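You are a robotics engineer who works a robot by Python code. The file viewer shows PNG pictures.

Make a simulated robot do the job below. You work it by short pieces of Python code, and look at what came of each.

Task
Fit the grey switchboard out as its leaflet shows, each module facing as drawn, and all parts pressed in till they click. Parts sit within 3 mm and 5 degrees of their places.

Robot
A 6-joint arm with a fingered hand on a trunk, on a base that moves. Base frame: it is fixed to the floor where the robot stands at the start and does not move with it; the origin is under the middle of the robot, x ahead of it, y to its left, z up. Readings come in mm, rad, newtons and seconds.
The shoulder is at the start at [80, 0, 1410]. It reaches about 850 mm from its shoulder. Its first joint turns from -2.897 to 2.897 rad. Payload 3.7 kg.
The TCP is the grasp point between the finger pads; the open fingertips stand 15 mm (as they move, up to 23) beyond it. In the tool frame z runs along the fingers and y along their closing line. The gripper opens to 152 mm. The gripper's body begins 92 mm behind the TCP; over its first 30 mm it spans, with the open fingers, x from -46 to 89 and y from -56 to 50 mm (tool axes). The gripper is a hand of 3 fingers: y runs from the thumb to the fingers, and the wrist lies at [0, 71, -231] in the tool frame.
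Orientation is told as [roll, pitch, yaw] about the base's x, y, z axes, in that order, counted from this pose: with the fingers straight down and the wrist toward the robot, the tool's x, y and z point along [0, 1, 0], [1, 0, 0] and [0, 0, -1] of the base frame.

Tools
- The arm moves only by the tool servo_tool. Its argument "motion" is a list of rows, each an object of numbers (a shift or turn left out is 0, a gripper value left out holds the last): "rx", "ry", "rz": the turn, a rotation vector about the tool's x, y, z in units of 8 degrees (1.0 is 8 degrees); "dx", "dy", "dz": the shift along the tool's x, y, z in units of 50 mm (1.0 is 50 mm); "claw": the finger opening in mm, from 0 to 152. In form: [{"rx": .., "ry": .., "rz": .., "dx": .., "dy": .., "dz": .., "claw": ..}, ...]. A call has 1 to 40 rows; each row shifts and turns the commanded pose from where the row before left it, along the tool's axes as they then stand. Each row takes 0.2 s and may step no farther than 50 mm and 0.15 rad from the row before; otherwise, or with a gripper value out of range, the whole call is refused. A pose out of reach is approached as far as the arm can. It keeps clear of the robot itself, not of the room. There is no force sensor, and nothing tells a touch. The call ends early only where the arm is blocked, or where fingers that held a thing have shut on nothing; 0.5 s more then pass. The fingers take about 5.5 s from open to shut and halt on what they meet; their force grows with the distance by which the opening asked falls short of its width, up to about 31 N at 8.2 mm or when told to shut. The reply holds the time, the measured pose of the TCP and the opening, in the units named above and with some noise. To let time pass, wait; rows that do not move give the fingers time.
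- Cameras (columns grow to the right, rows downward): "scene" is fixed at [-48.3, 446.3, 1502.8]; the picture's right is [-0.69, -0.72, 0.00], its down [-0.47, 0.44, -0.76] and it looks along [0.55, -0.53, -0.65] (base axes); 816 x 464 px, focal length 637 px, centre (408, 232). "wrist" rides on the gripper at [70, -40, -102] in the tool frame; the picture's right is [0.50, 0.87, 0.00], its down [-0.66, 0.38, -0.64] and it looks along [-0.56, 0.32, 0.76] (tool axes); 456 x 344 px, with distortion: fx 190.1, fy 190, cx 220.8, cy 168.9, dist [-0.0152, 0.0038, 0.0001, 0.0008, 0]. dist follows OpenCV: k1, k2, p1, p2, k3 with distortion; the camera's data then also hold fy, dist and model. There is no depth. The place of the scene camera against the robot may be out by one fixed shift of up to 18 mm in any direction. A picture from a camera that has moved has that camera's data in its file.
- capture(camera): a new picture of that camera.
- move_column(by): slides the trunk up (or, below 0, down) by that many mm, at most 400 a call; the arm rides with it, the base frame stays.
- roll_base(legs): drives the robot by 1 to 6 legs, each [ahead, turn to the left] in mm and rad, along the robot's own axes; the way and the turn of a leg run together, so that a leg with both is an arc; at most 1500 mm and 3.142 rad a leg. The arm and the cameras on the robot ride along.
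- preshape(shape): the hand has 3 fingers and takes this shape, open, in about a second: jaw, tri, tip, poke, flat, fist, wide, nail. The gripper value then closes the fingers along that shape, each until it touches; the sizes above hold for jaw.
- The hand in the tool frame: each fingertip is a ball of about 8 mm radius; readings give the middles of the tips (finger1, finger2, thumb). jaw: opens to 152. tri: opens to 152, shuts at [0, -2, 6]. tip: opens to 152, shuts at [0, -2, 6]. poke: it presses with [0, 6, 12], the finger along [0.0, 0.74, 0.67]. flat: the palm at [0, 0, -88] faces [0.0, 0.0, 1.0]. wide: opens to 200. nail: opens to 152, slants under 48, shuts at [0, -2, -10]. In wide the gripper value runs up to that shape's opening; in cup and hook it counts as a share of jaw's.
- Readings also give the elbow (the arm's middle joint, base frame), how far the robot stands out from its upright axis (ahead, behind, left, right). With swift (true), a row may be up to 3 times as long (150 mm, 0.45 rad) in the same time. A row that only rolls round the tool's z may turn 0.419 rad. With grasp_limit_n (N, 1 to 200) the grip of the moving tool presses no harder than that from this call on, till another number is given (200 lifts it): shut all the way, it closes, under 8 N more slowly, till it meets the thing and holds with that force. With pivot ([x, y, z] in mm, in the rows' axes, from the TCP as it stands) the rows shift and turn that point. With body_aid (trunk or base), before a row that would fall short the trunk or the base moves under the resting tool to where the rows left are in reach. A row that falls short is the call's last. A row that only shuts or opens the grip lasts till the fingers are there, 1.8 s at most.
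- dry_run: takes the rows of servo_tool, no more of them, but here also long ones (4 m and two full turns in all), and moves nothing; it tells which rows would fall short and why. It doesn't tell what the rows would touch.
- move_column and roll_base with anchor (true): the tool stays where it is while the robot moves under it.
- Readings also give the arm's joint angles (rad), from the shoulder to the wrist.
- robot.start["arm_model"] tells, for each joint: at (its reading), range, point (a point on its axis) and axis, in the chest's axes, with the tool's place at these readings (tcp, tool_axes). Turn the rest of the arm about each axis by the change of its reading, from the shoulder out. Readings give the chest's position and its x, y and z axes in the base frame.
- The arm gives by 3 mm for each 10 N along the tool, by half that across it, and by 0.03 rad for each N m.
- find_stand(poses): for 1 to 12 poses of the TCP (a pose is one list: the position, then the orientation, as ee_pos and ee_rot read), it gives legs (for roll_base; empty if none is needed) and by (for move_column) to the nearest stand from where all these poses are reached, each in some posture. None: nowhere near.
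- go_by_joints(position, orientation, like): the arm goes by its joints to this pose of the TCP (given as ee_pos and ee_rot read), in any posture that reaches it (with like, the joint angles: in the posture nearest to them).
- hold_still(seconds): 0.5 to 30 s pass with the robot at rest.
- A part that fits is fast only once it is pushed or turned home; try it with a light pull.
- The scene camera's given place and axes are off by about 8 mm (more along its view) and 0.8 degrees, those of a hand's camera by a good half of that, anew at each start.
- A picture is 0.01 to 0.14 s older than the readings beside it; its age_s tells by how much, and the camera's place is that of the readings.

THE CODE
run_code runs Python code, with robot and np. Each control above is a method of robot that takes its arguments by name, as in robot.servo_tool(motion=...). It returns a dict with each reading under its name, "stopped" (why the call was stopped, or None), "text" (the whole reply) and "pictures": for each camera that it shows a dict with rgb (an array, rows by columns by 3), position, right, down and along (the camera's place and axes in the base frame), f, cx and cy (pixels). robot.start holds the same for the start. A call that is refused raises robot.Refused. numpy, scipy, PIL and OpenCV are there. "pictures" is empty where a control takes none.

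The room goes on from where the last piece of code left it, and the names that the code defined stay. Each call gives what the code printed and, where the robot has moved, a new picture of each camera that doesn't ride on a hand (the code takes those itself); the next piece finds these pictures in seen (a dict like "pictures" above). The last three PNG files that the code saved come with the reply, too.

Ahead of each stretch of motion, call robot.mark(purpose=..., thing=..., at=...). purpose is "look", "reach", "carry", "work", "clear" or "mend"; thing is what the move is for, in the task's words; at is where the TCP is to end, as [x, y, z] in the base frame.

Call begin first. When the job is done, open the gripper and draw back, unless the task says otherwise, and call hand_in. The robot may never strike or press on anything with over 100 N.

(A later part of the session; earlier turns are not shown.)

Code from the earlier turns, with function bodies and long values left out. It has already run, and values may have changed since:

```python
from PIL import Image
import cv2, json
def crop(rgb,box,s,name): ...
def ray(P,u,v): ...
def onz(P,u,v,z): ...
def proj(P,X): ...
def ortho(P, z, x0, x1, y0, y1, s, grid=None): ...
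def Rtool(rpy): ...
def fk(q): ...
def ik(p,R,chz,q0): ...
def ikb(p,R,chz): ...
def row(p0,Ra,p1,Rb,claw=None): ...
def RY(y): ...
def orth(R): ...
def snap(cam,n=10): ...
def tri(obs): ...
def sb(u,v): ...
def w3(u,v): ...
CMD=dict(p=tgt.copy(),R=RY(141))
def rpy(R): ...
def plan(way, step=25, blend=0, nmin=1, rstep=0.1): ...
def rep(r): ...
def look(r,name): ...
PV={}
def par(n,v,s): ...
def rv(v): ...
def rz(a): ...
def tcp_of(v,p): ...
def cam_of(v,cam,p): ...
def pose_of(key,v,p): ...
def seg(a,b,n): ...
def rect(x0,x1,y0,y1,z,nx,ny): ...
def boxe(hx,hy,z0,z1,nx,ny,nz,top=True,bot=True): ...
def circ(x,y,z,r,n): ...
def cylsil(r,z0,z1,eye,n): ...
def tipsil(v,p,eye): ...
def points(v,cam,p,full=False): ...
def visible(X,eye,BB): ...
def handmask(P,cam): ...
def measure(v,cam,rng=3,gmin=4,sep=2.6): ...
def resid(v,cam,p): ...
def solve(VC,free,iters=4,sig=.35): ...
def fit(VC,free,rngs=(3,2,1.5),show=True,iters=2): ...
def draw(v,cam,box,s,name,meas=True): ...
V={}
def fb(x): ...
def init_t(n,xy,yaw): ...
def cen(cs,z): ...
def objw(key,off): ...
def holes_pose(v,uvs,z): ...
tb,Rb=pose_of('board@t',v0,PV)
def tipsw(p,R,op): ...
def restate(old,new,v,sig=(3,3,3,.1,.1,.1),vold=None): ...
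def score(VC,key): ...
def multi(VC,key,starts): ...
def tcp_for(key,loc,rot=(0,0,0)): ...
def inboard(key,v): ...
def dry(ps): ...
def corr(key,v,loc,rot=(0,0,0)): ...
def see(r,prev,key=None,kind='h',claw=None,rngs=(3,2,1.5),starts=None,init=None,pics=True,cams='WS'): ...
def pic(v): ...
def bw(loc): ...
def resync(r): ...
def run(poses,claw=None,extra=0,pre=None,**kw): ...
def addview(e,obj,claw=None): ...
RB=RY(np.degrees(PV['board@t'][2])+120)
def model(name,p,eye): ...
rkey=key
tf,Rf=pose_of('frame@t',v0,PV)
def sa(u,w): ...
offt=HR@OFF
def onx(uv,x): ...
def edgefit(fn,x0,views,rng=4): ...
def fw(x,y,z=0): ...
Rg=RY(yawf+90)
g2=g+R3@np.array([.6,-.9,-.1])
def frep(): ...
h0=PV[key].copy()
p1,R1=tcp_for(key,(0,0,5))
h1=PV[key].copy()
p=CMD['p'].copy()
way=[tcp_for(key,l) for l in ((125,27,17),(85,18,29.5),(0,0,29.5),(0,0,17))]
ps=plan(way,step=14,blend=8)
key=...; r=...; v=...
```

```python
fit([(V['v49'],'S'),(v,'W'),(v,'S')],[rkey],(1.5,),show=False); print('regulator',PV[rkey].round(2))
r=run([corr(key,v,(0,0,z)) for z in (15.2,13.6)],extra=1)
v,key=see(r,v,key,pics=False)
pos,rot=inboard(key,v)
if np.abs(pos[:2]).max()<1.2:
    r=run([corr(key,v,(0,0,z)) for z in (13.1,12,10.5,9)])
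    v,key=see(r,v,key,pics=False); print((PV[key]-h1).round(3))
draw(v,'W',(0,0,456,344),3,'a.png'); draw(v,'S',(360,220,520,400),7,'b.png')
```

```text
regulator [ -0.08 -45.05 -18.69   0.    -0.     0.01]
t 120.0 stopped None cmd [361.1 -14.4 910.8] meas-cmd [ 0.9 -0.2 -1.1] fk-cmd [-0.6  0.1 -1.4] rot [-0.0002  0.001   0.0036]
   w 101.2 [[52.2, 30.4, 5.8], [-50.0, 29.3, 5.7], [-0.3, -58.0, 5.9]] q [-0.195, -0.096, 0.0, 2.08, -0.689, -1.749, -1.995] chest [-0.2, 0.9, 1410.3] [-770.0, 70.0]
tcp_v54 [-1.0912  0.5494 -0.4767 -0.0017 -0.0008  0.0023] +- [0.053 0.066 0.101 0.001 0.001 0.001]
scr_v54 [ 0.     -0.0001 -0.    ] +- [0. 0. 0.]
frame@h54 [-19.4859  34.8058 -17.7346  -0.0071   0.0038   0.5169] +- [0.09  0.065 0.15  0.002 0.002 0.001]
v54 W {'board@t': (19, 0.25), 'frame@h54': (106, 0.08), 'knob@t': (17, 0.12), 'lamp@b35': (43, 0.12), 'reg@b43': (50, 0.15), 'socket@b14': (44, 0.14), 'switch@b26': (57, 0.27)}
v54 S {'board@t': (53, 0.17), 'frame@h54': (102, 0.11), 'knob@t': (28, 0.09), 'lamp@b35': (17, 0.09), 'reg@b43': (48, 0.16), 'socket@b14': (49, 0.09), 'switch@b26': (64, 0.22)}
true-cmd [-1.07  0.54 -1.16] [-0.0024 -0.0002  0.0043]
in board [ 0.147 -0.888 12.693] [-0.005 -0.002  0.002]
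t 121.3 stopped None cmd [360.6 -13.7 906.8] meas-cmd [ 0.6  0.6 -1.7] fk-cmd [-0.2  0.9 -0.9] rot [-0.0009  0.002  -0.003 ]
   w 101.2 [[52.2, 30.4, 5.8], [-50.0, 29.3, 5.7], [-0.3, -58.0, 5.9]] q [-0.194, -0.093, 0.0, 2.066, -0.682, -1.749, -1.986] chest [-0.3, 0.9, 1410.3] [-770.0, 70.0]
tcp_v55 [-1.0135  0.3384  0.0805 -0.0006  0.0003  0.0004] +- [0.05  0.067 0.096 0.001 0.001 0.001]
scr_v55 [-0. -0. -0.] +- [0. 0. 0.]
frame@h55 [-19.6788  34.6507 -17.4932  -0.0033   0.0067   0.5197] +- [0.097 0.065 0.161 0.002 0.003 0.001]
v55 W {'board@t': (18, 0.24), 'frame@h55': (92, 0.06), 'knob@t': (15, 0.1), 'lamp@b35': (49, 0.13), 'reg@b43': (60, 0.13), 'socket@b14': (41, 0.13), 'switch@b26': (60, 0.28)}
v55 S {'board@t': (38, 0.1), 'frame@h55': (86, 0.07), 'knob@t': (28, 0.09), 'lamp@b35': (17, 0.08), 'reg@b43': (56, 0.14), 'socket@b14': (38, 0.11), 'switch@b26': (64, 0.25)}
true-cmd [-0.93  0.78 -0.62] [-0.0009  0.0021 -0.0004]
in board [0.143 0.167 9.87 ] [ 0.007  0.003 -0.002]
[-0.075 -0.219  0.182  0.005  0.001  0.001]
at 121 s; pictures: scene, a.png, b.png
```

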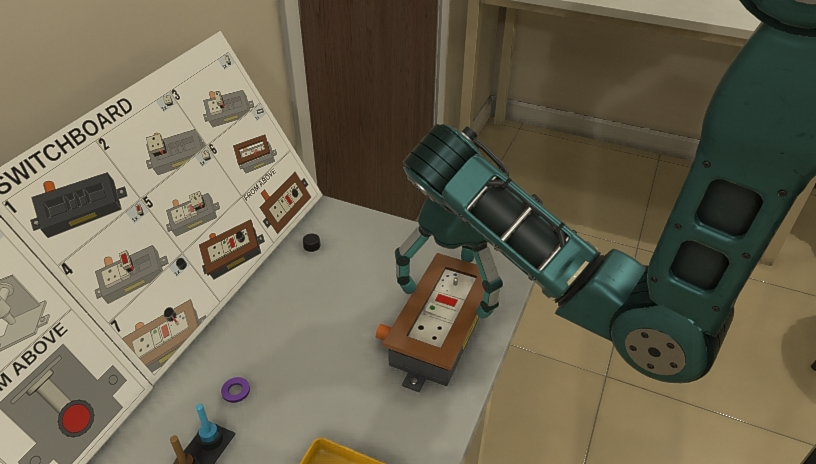

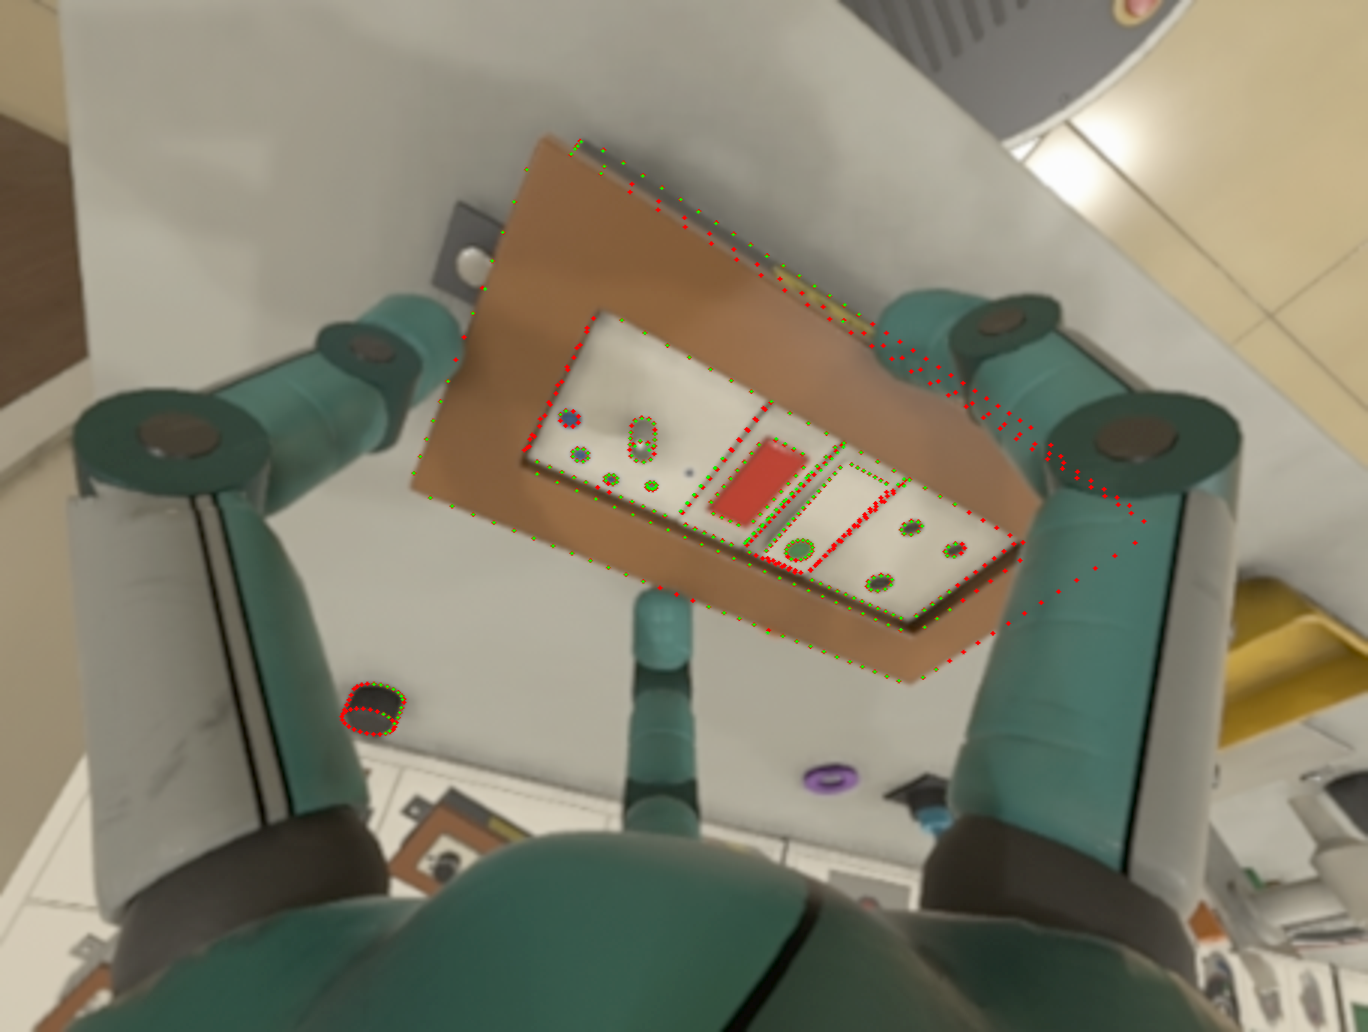

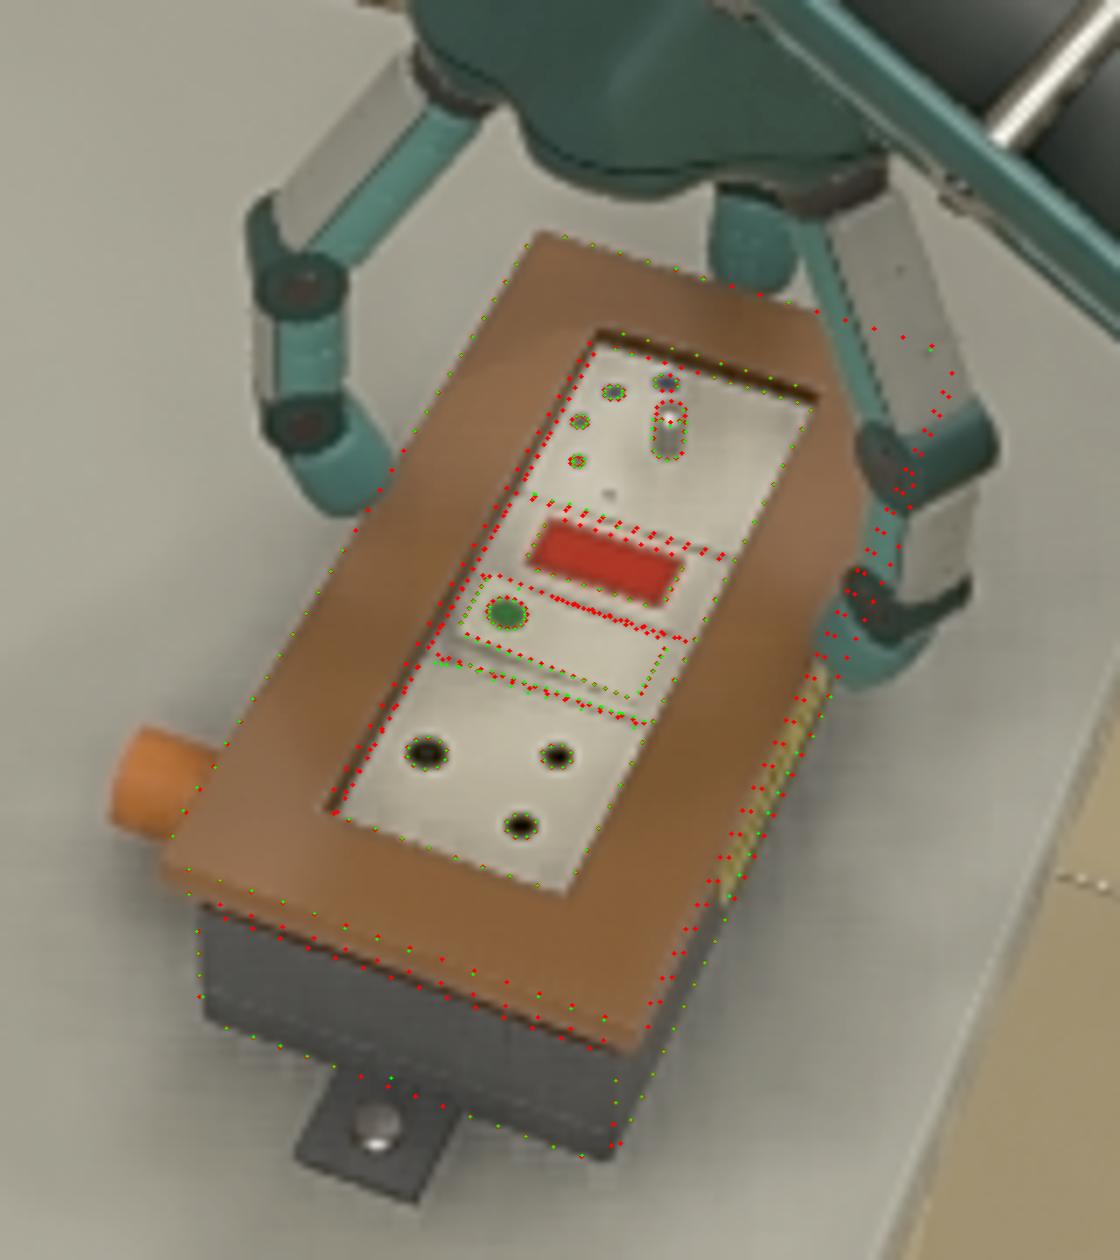

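```python
p=CMD['p'].copy()
r=run([(p+[0,0,-z],CMD['R']) for z in (1.5,3,4)])
v,key=see(r,v,key,starts=[(0,0,0),(0,0,1.5),(0,0,3)],pics=False); print((PV[key]-h1).round(3))
draw(v,'W',(0,0,456,344),3,'a.png'); draw(v,'S',(360,220,520,400),7,'b.png')
```

```text
t 122.4 stopped None cmd [360.6 -13.7 902.8] meas-cmd [ 0.2  0.6 -1.6] fk-cmd [-0.1  0.9 -0.9] rot [-0.0009  0.002  -0.003 ]
   w 101.0 [[52.2, 30.4, 5.8], [-50.0, 29.3, 5.7], [-0.3, -58.0, 5.9]] q [-0.194, -0.096, 0.0, 2.053, -0.681, -1.737, -1.974] chest [-0.3, 0.9, 1410.3] [-770.0, 70.0]
score 103.7718691992971
tcp_v56 [-1.2174  0.2277 -0.2813 -0.0005  0.0007  0.0005] +- [0.044 0.071 0.105 0.001 0.001 0.001]
scr_v56 [-0.0001 -0.     -0.    ] +- [0. 0. 0.]
frame@h56 [-19.1246  34.9504 -17.6095  -0.0066   0.0102   0.5168] +- [0.14  0.073 0.246 0.002 0.003 0.001]
v56 W {'board@t': (17, 0.19), 'frame@h56': (73, 0.13), 'knob@t': (13, 0.09), 'lamp@b35': (49, 0.13), 'reg@b43': (64, 0.14), 'socket@b14': (24, 0.18), 'switch@b26': (67, 0.21)}
v56 S {'board@t': (38, 0.1), 'frame@h56': (86, 0.16), 'knob@t': (28, 0.09), 'lamp@b35': (23, 0.07), 'reg@b43': (62, 0.14), 'socket@b14': (40, 0.11), 'switch@b26': (72, 0.27)}
true-cmd [-1.19  0.64 -0.97] [-0.0008  0.0023 -0.0009]
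in board [0.492 0.132 5.409] [ 0.005  0.008 -0.005]
[ 0.479  0.08   0.066  0.002  0.005 -0.002]
at 122 s; pictures: scene, a.png, b.png
```

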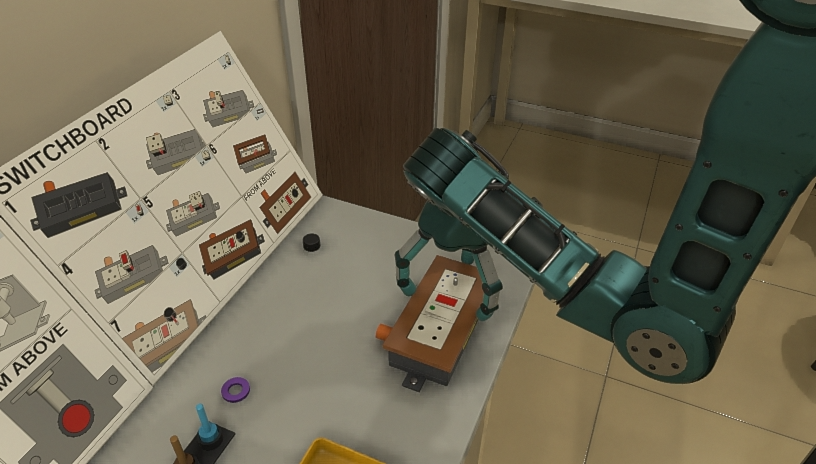

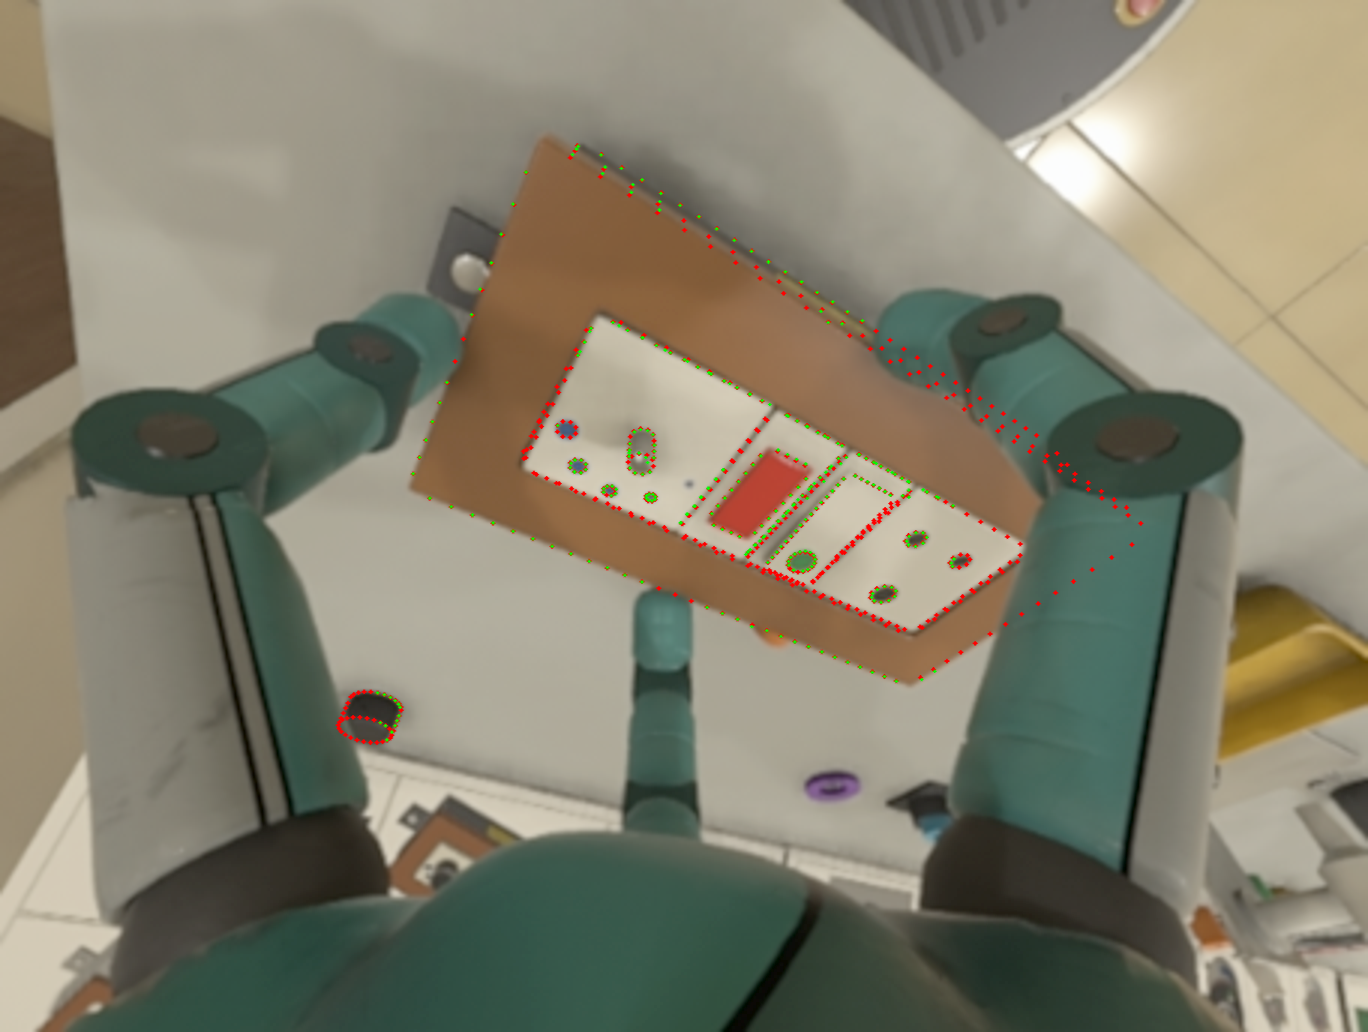

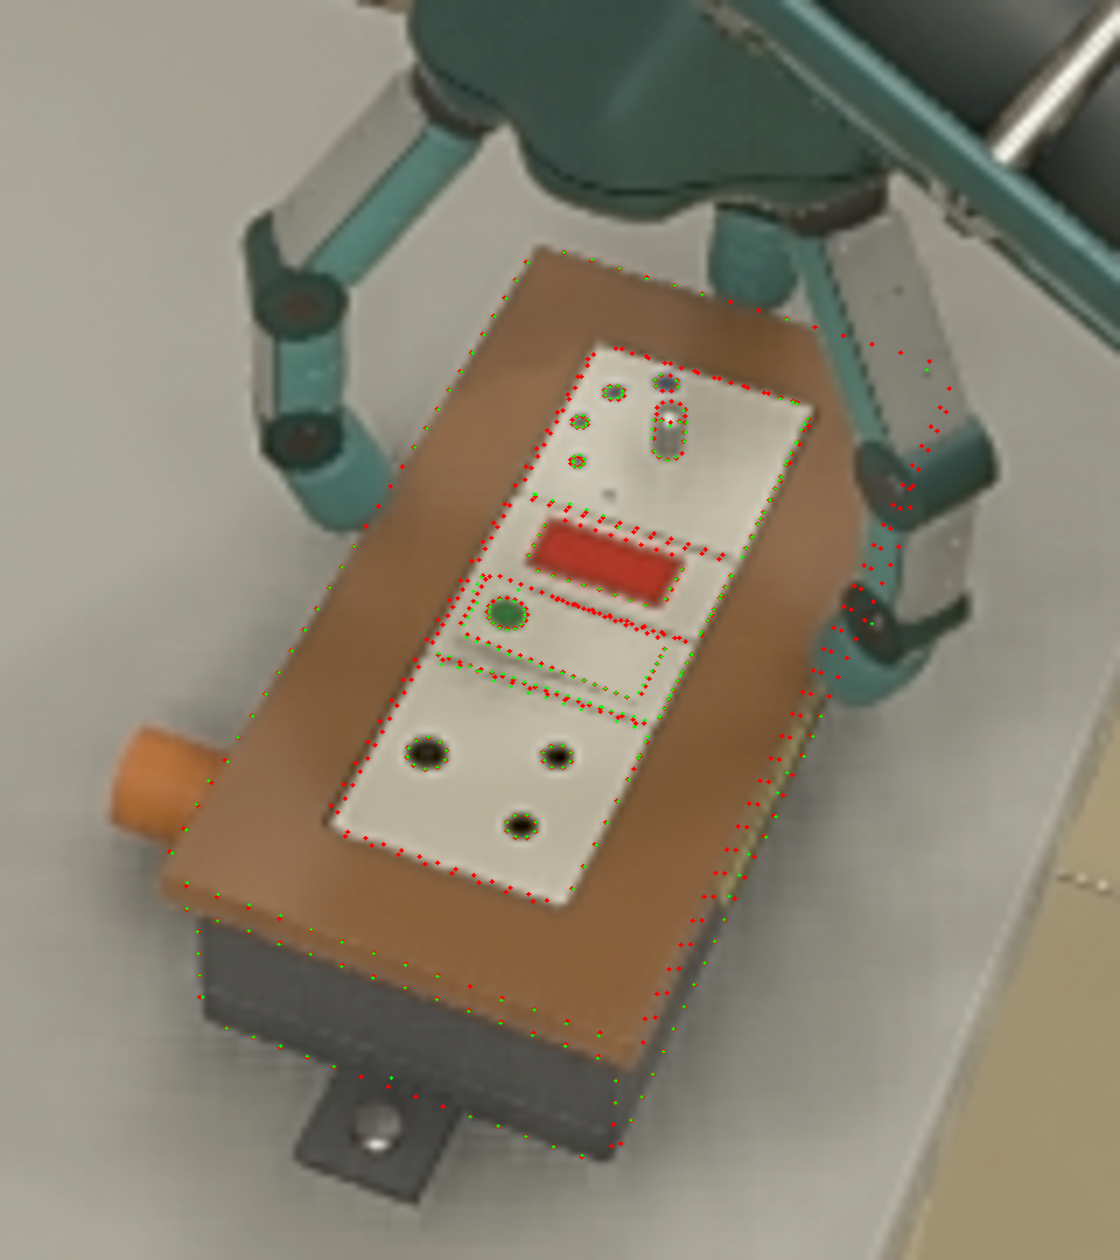

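```python
p=CMD['p'].copy()
r=run([(p+[0,0,-z],CMD['R']) for z in (1.5,3,4.3)],claw=[100,100,100,114],extra=3)
v,key=see(r,v,key,kind='b',init=[0,0,2,0,0,0],starts=[(0,0,0),(0,0,-1.7),(0,0,2)],pics=False)
draw(v,'W',(0,0,456,344),3,'a.png'); draw(v,'S',(360,220,520,400),7,'b.png')
```

```text
t 124.7 stopped None cmd [360.6 -13.7 898.5] meas-cmd [-0.5  1.3 -1. ] fk-cmd [ 0.2  1.  -0.7] rot [-0.0019  0.0016 -0.003 ]
   w 111.6 [[57.0, 32.9, 6.1], [-55.3, 32.7, 5.5], [0.5, -65.3, 6.6]] q [-0.194, -0.099, 0.0, 2.04, -0.679, -1.724, -1.962] chest [-0.3, 0.9, 1410.3] [-770.0, 70.0]
score 99.91468479956097
tcp_v57 [-0.9726  0.2794 -0.333  -0.0008  0.001   0.0002] +- [0.053 0.084 0.114 0.001 0.001 0.001]
scr_v57 [-0.0001  0.     -0.0001] +- [0. 0. 0.]
frame@b57 [ 0.2075  0.3422  2.2448 -0.001  -0.0061 -0.0027] +- [0.121 0.108 0.226 0.001 0.005 0.002]
v57 W {'board@t': (4, 0.27), 'frame@b57': (57, 0.07), 'knob@t': (11, 0.18), 'lamp@b35': (51, 0.15), 'reg@b43': (71, 0.13), 'socket@b14': (37, 0.13), 'switch@b26': (65, 0.26)}
v57 S {'board@t': (31, 0.08), 'frame@b57': (75, 0.1), 'knob@t': (28, 0.08), 'lamp@b35': (23, 0.05), 'reg@b43': (68, 0.13), 'socket@b14': (56, 0.1), 'switch@b26': (70, 0.26)}
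true-cmd [-1.04  0.91 -0.82] [-0.0011  0.0019 -0.0015]
in board [0.208 0.342 2.245] [-0.001 -0.006 -0.003]
at 125 s; pictures: scene, a.png, b.png
```

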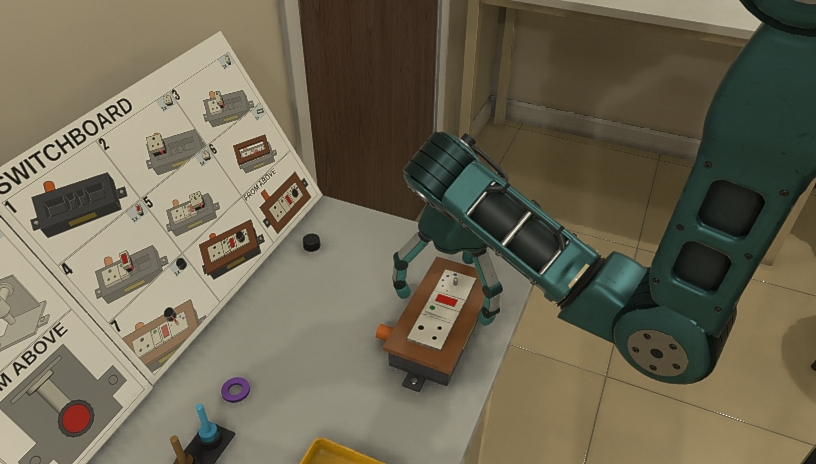

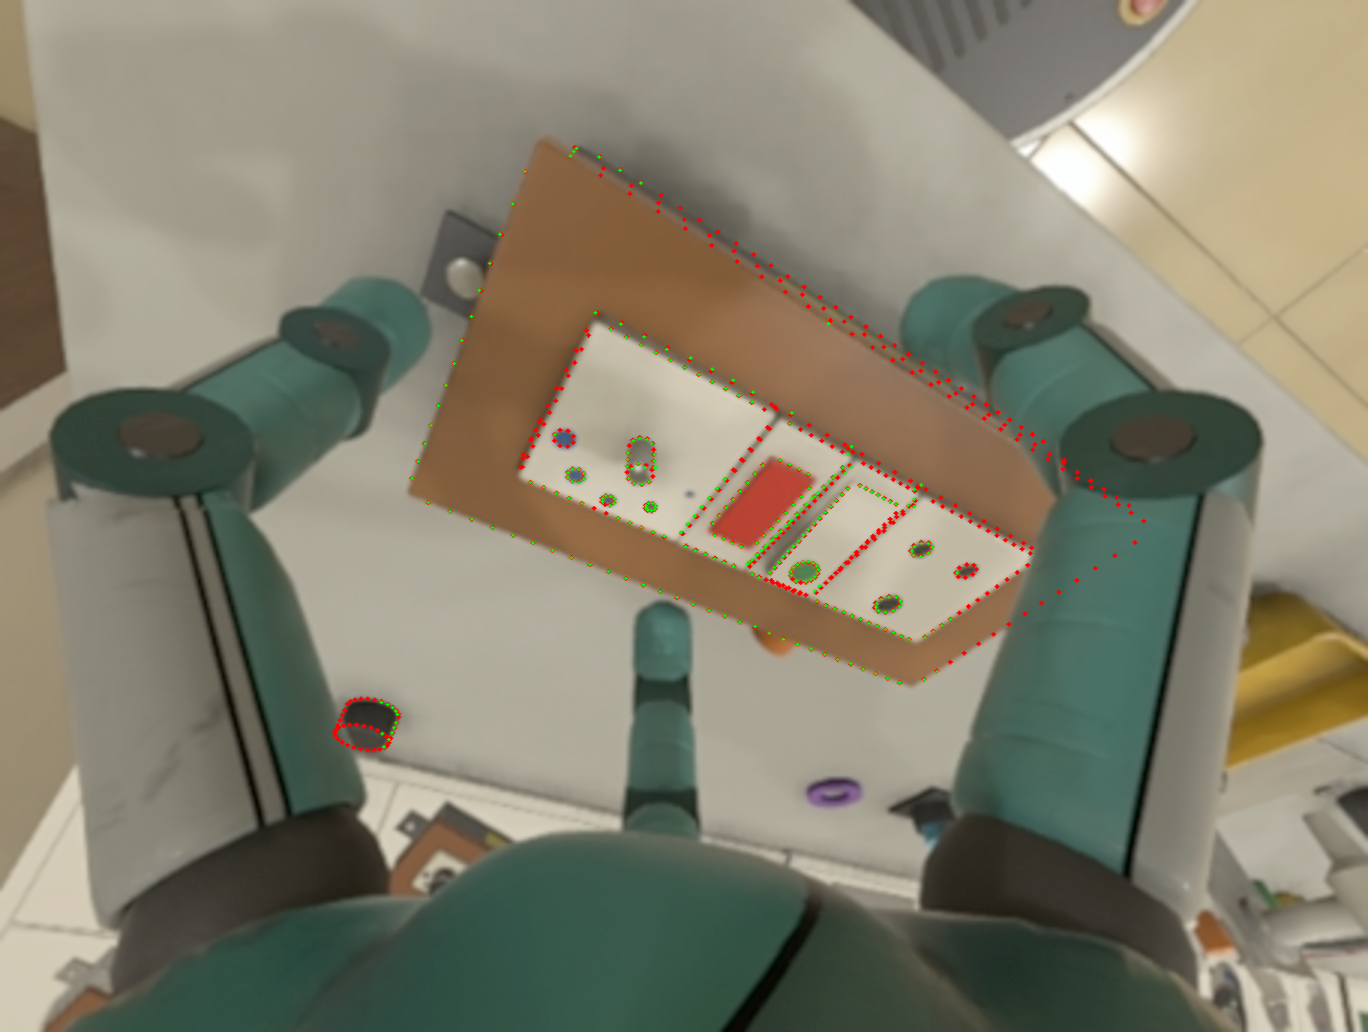

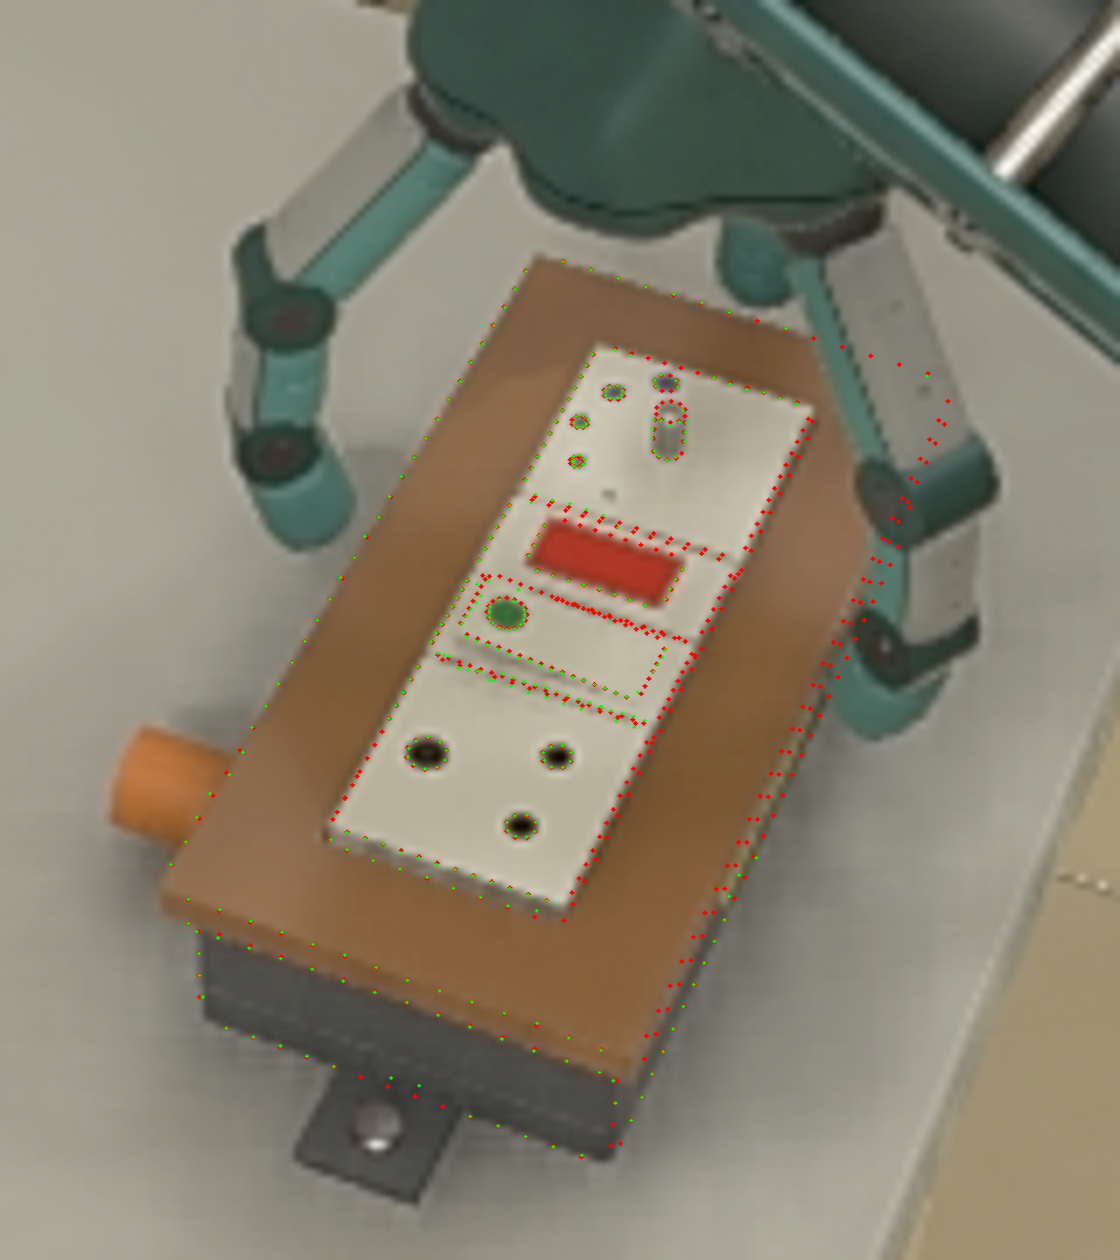

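```python
robot.mark(purpose='work',thing='brown frame',at=bw((10.7,-1.9,24.3)).tolist())
up=CMD['p'].copy(); up[2]=bw((0,0,35.5))[2]
ps=plan([(up,CMD['R']),(bw((10.7,-1.9,35.5)),RB),(bw((10.7,-1.9,31)),RB)],step=10,blend=3,rstep=.09); print([(Rb.T@(p-bw((0,0,0)))).round() for p,_ in ps])
r=run(ps,claw=[114]*3+[75]*(len(ps)-3))
if not r['stopped']:
    t,R=np.array(r['ee_pos']),Rtool(r['ee_rot']); tp=(t+R@offt+np.array(r['fingertips'])@R.T-bw((0,0,0)))@Rb; print(tp.round(1))
    if np.abs(np.abs(tp[:,0])-35).max()<4:
        r=run([(bw((10.7,-1.9,z)),RB) for z in (28,25.5,23,20,17,14,12)])
        v,key=see(r,v,key,kind='b',init=[0,0,1,0,0,0],starts=[(0,0,0),(0,0,-1),(0,0,1.2)],pics=False)
        print('tcp above board',tcp_of(v,PV)[0]-bw((0,0,0)))
        draw(v,'W',(0,0,456,344),3,'a.png'); draw(v,'S',(360,220,520,400),7,'b.png')
```

```text
[array([  0., -41.,  24.]), array([  0., -41.,  34.]), array([  2., -35.,  36.]), array([  4., -29.,  36.]), array([  5., -22.,  36.]), array([  7., -15.,  36.]), array([ 9., -9., 36.]), array([11., -3., 35.]), array([11., -2., 31.])]
t 127.0 stopped None cmd [354.8  26.2 910.2] meas-cmd [ 1.3  0.4 -1.2] fk-cmd [ 0.8  0.7 -1. ] rot [ 0.0006  0.0058 -0.0053]
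   w 74.3 [[39.0, 22.8, 5.6], [-39.2, 23.5, 6.4], [-0.6, -46.2, 5.3]] q [-0.305, -0.169, 0.0, 2.15, -0.55, -1.539, -2.299] chest [-0.2, 0.9, 1410.3] [-770.0, 70.0]
[[-32.    0.3  21.4]
 [ 35.6  39.7  20.4]
 [ 36.6 -39.9  21.3]]
t 128.8 stopped None cmd [354.8  26.2 891.2] meas-cmd [ 0.   0.5 13.7] fk-cmd [ 2.7  1.  12.2] rot [ 0.001  -0.002  -0.0043]
   w 75.2 [[39.2, 23.6, 5.4], [-39.2, 23.5, 6.4], [-0.6, -46.2, 5.3]] q [-0.302, -0.171, 0.0, 2.129, -0.548, -1.515, -2.286] chest [-4.4, -0.5, 1409.7] [-770.0, 70.0]
score 93.21068359711025
tcp_v58 [-1.3911 -0.3497  0.3911 -0.0005 -0.0044  0.0006] +- [0.036 0.063 0.097 0.001 0.001 0.001]
scr_v58 [-0.0001 -0.     -0.0001] +- [0. 0. 0.]
frame@b58 [ 0.0002  0.1742  1.216  -0.001   0.004  -0.0017] +- [0.067 0.074 0.133 0.002 0.004 0.001]
v58 W {'frame@b58': (58, 0.06), 'knob@t': (17, 0.11), 'lamp@b35': (49, 0.14), 'reg@b43': (42, 0.18), 'socket@b14': (51, 0.09), 'switch@b26': (75, 0.23)}
v58 S {'board@t': (21, 0.11), 'frame@b58': (56, 0.14), 'knob@t': (28, 0.08), 'lamp@b35': (23, 0.07), 'reg@b43': (66, 0.12), 'socket@b14': (63, 0.11), 'switch@b26': (72, 0.21)}
true-cmd [ 0.09  0.43 13.78] [ 0.0015 -0.0047 -0.0039]
in board [0.    0.174 1.216] [-0.001  0.004 -0.002]
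tcp above board [10.680213    2.89167957 25.78351797]
at 129 s; pictures: scene, a.png, b.png
```

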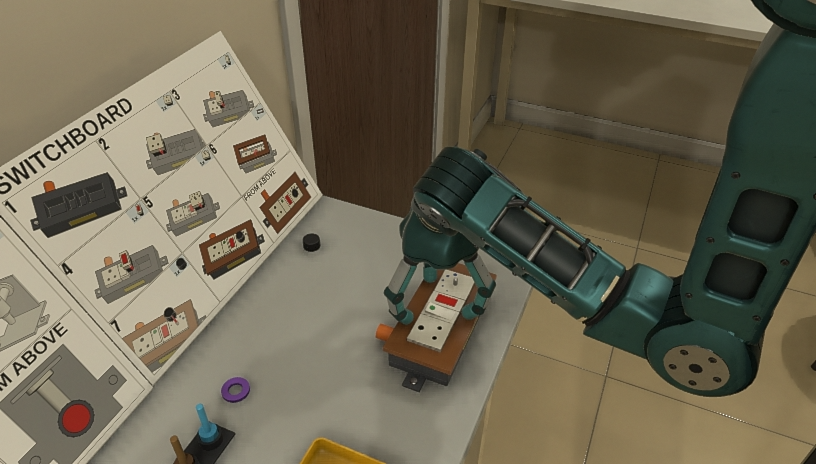

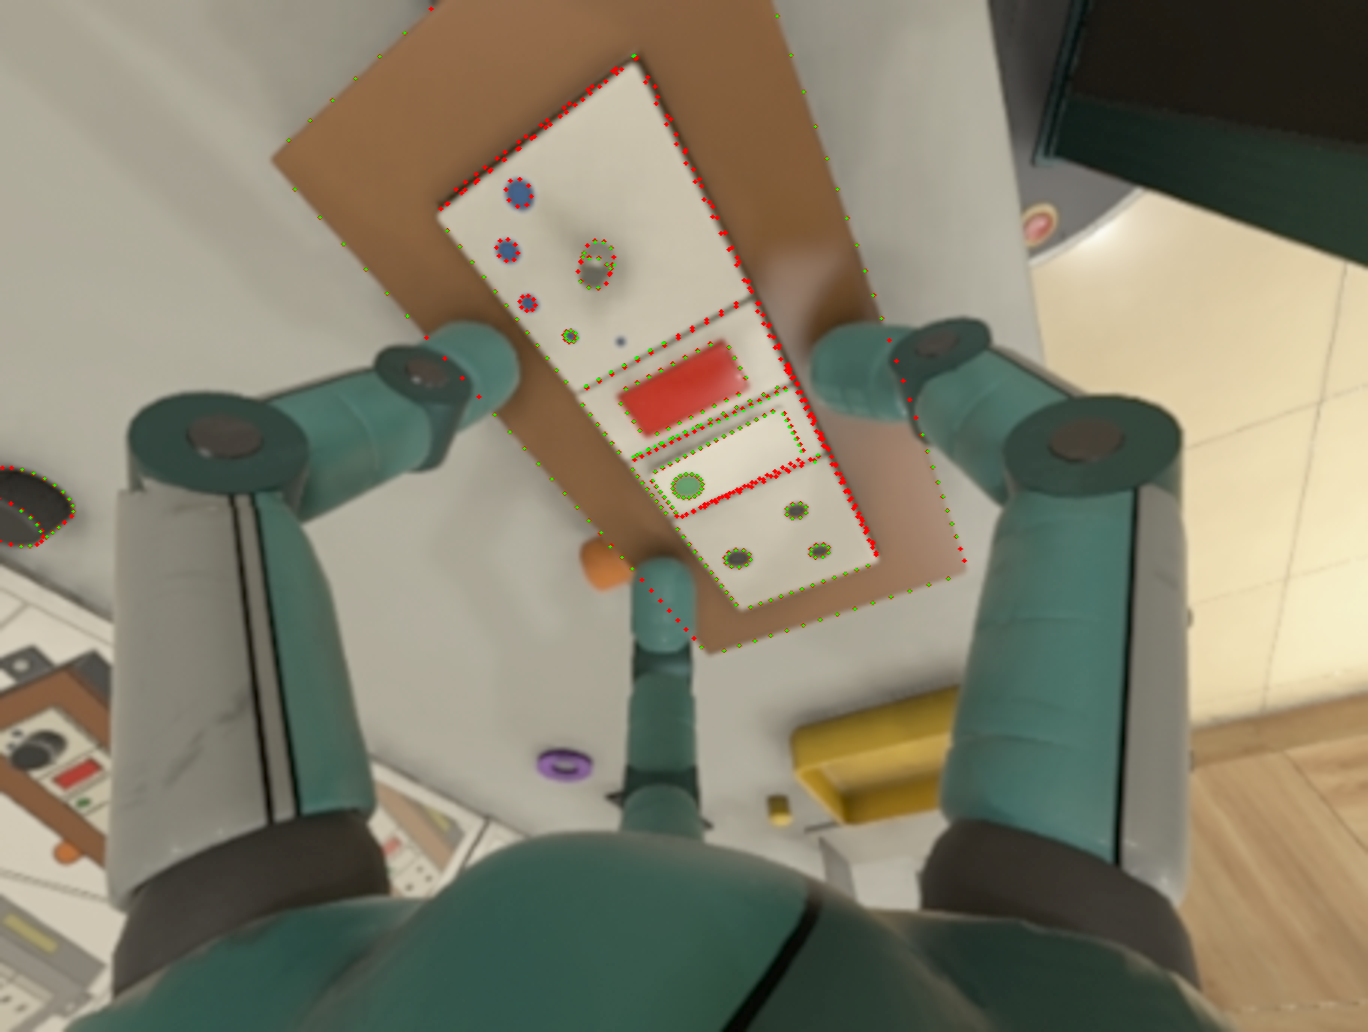

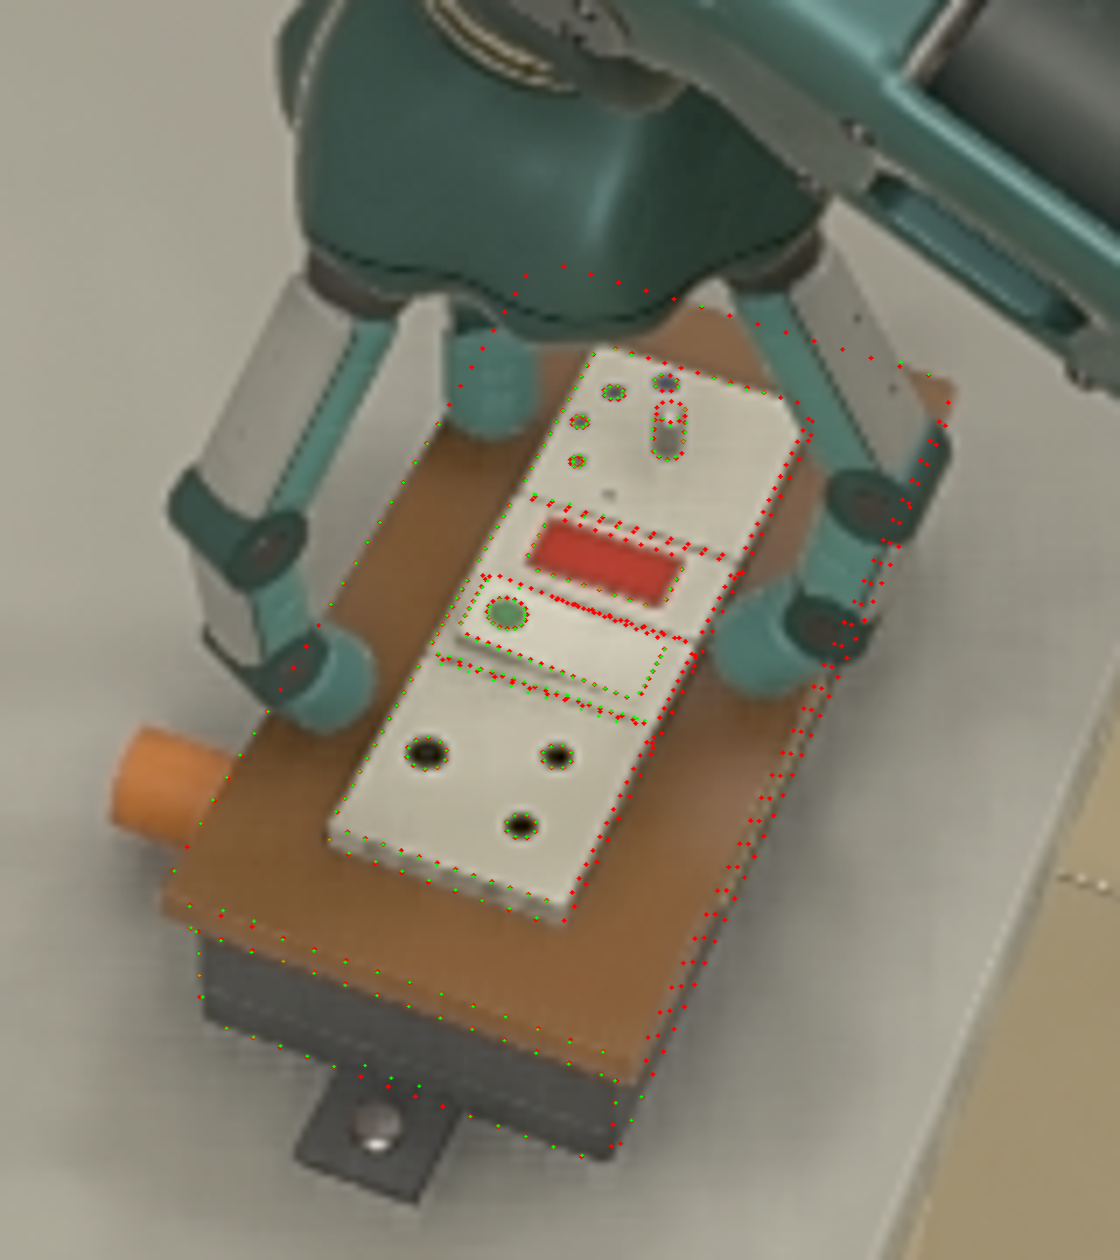

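```python
L0=fw(63.5,0,1); eu=Rf@[0,-1,0.]; ev=Rf@np.array([np.sin(np.radians(29.7)),0,np.cos(np.radians(29.7))])
def leaf(P,u0,u1,w0,w1,s):
    U,Wv=np.meshgrid(np.arange(u0,u1,1/s),np.arange(w1,w0,-1/s))
    uv=proj(P,L0+U.reshape(-1,1)*eu+Wv.reshape(-1,1)*ev).astype(np.float32)
    return cv2.remap(P['rgb'],uv[:,0].reshape(U.shape),uv[:,1].reshape(U.shape),cv2.INTER_CUBIC)
ims=[leaf(cam_of(V[n],'W',PV),-45,105,0,100,6) for n in ('v44','v47','v49','v1')]
Image.fromarray(np.vstack([np.hstack(ims[:2]),np.hstack(ims[2:])])).save('a.png')
crop(V['v47']['W']['rgb'],(0,0,130,180),7,'b.png')
```

```text
at 129 s; pictures: a.png, b.png
```

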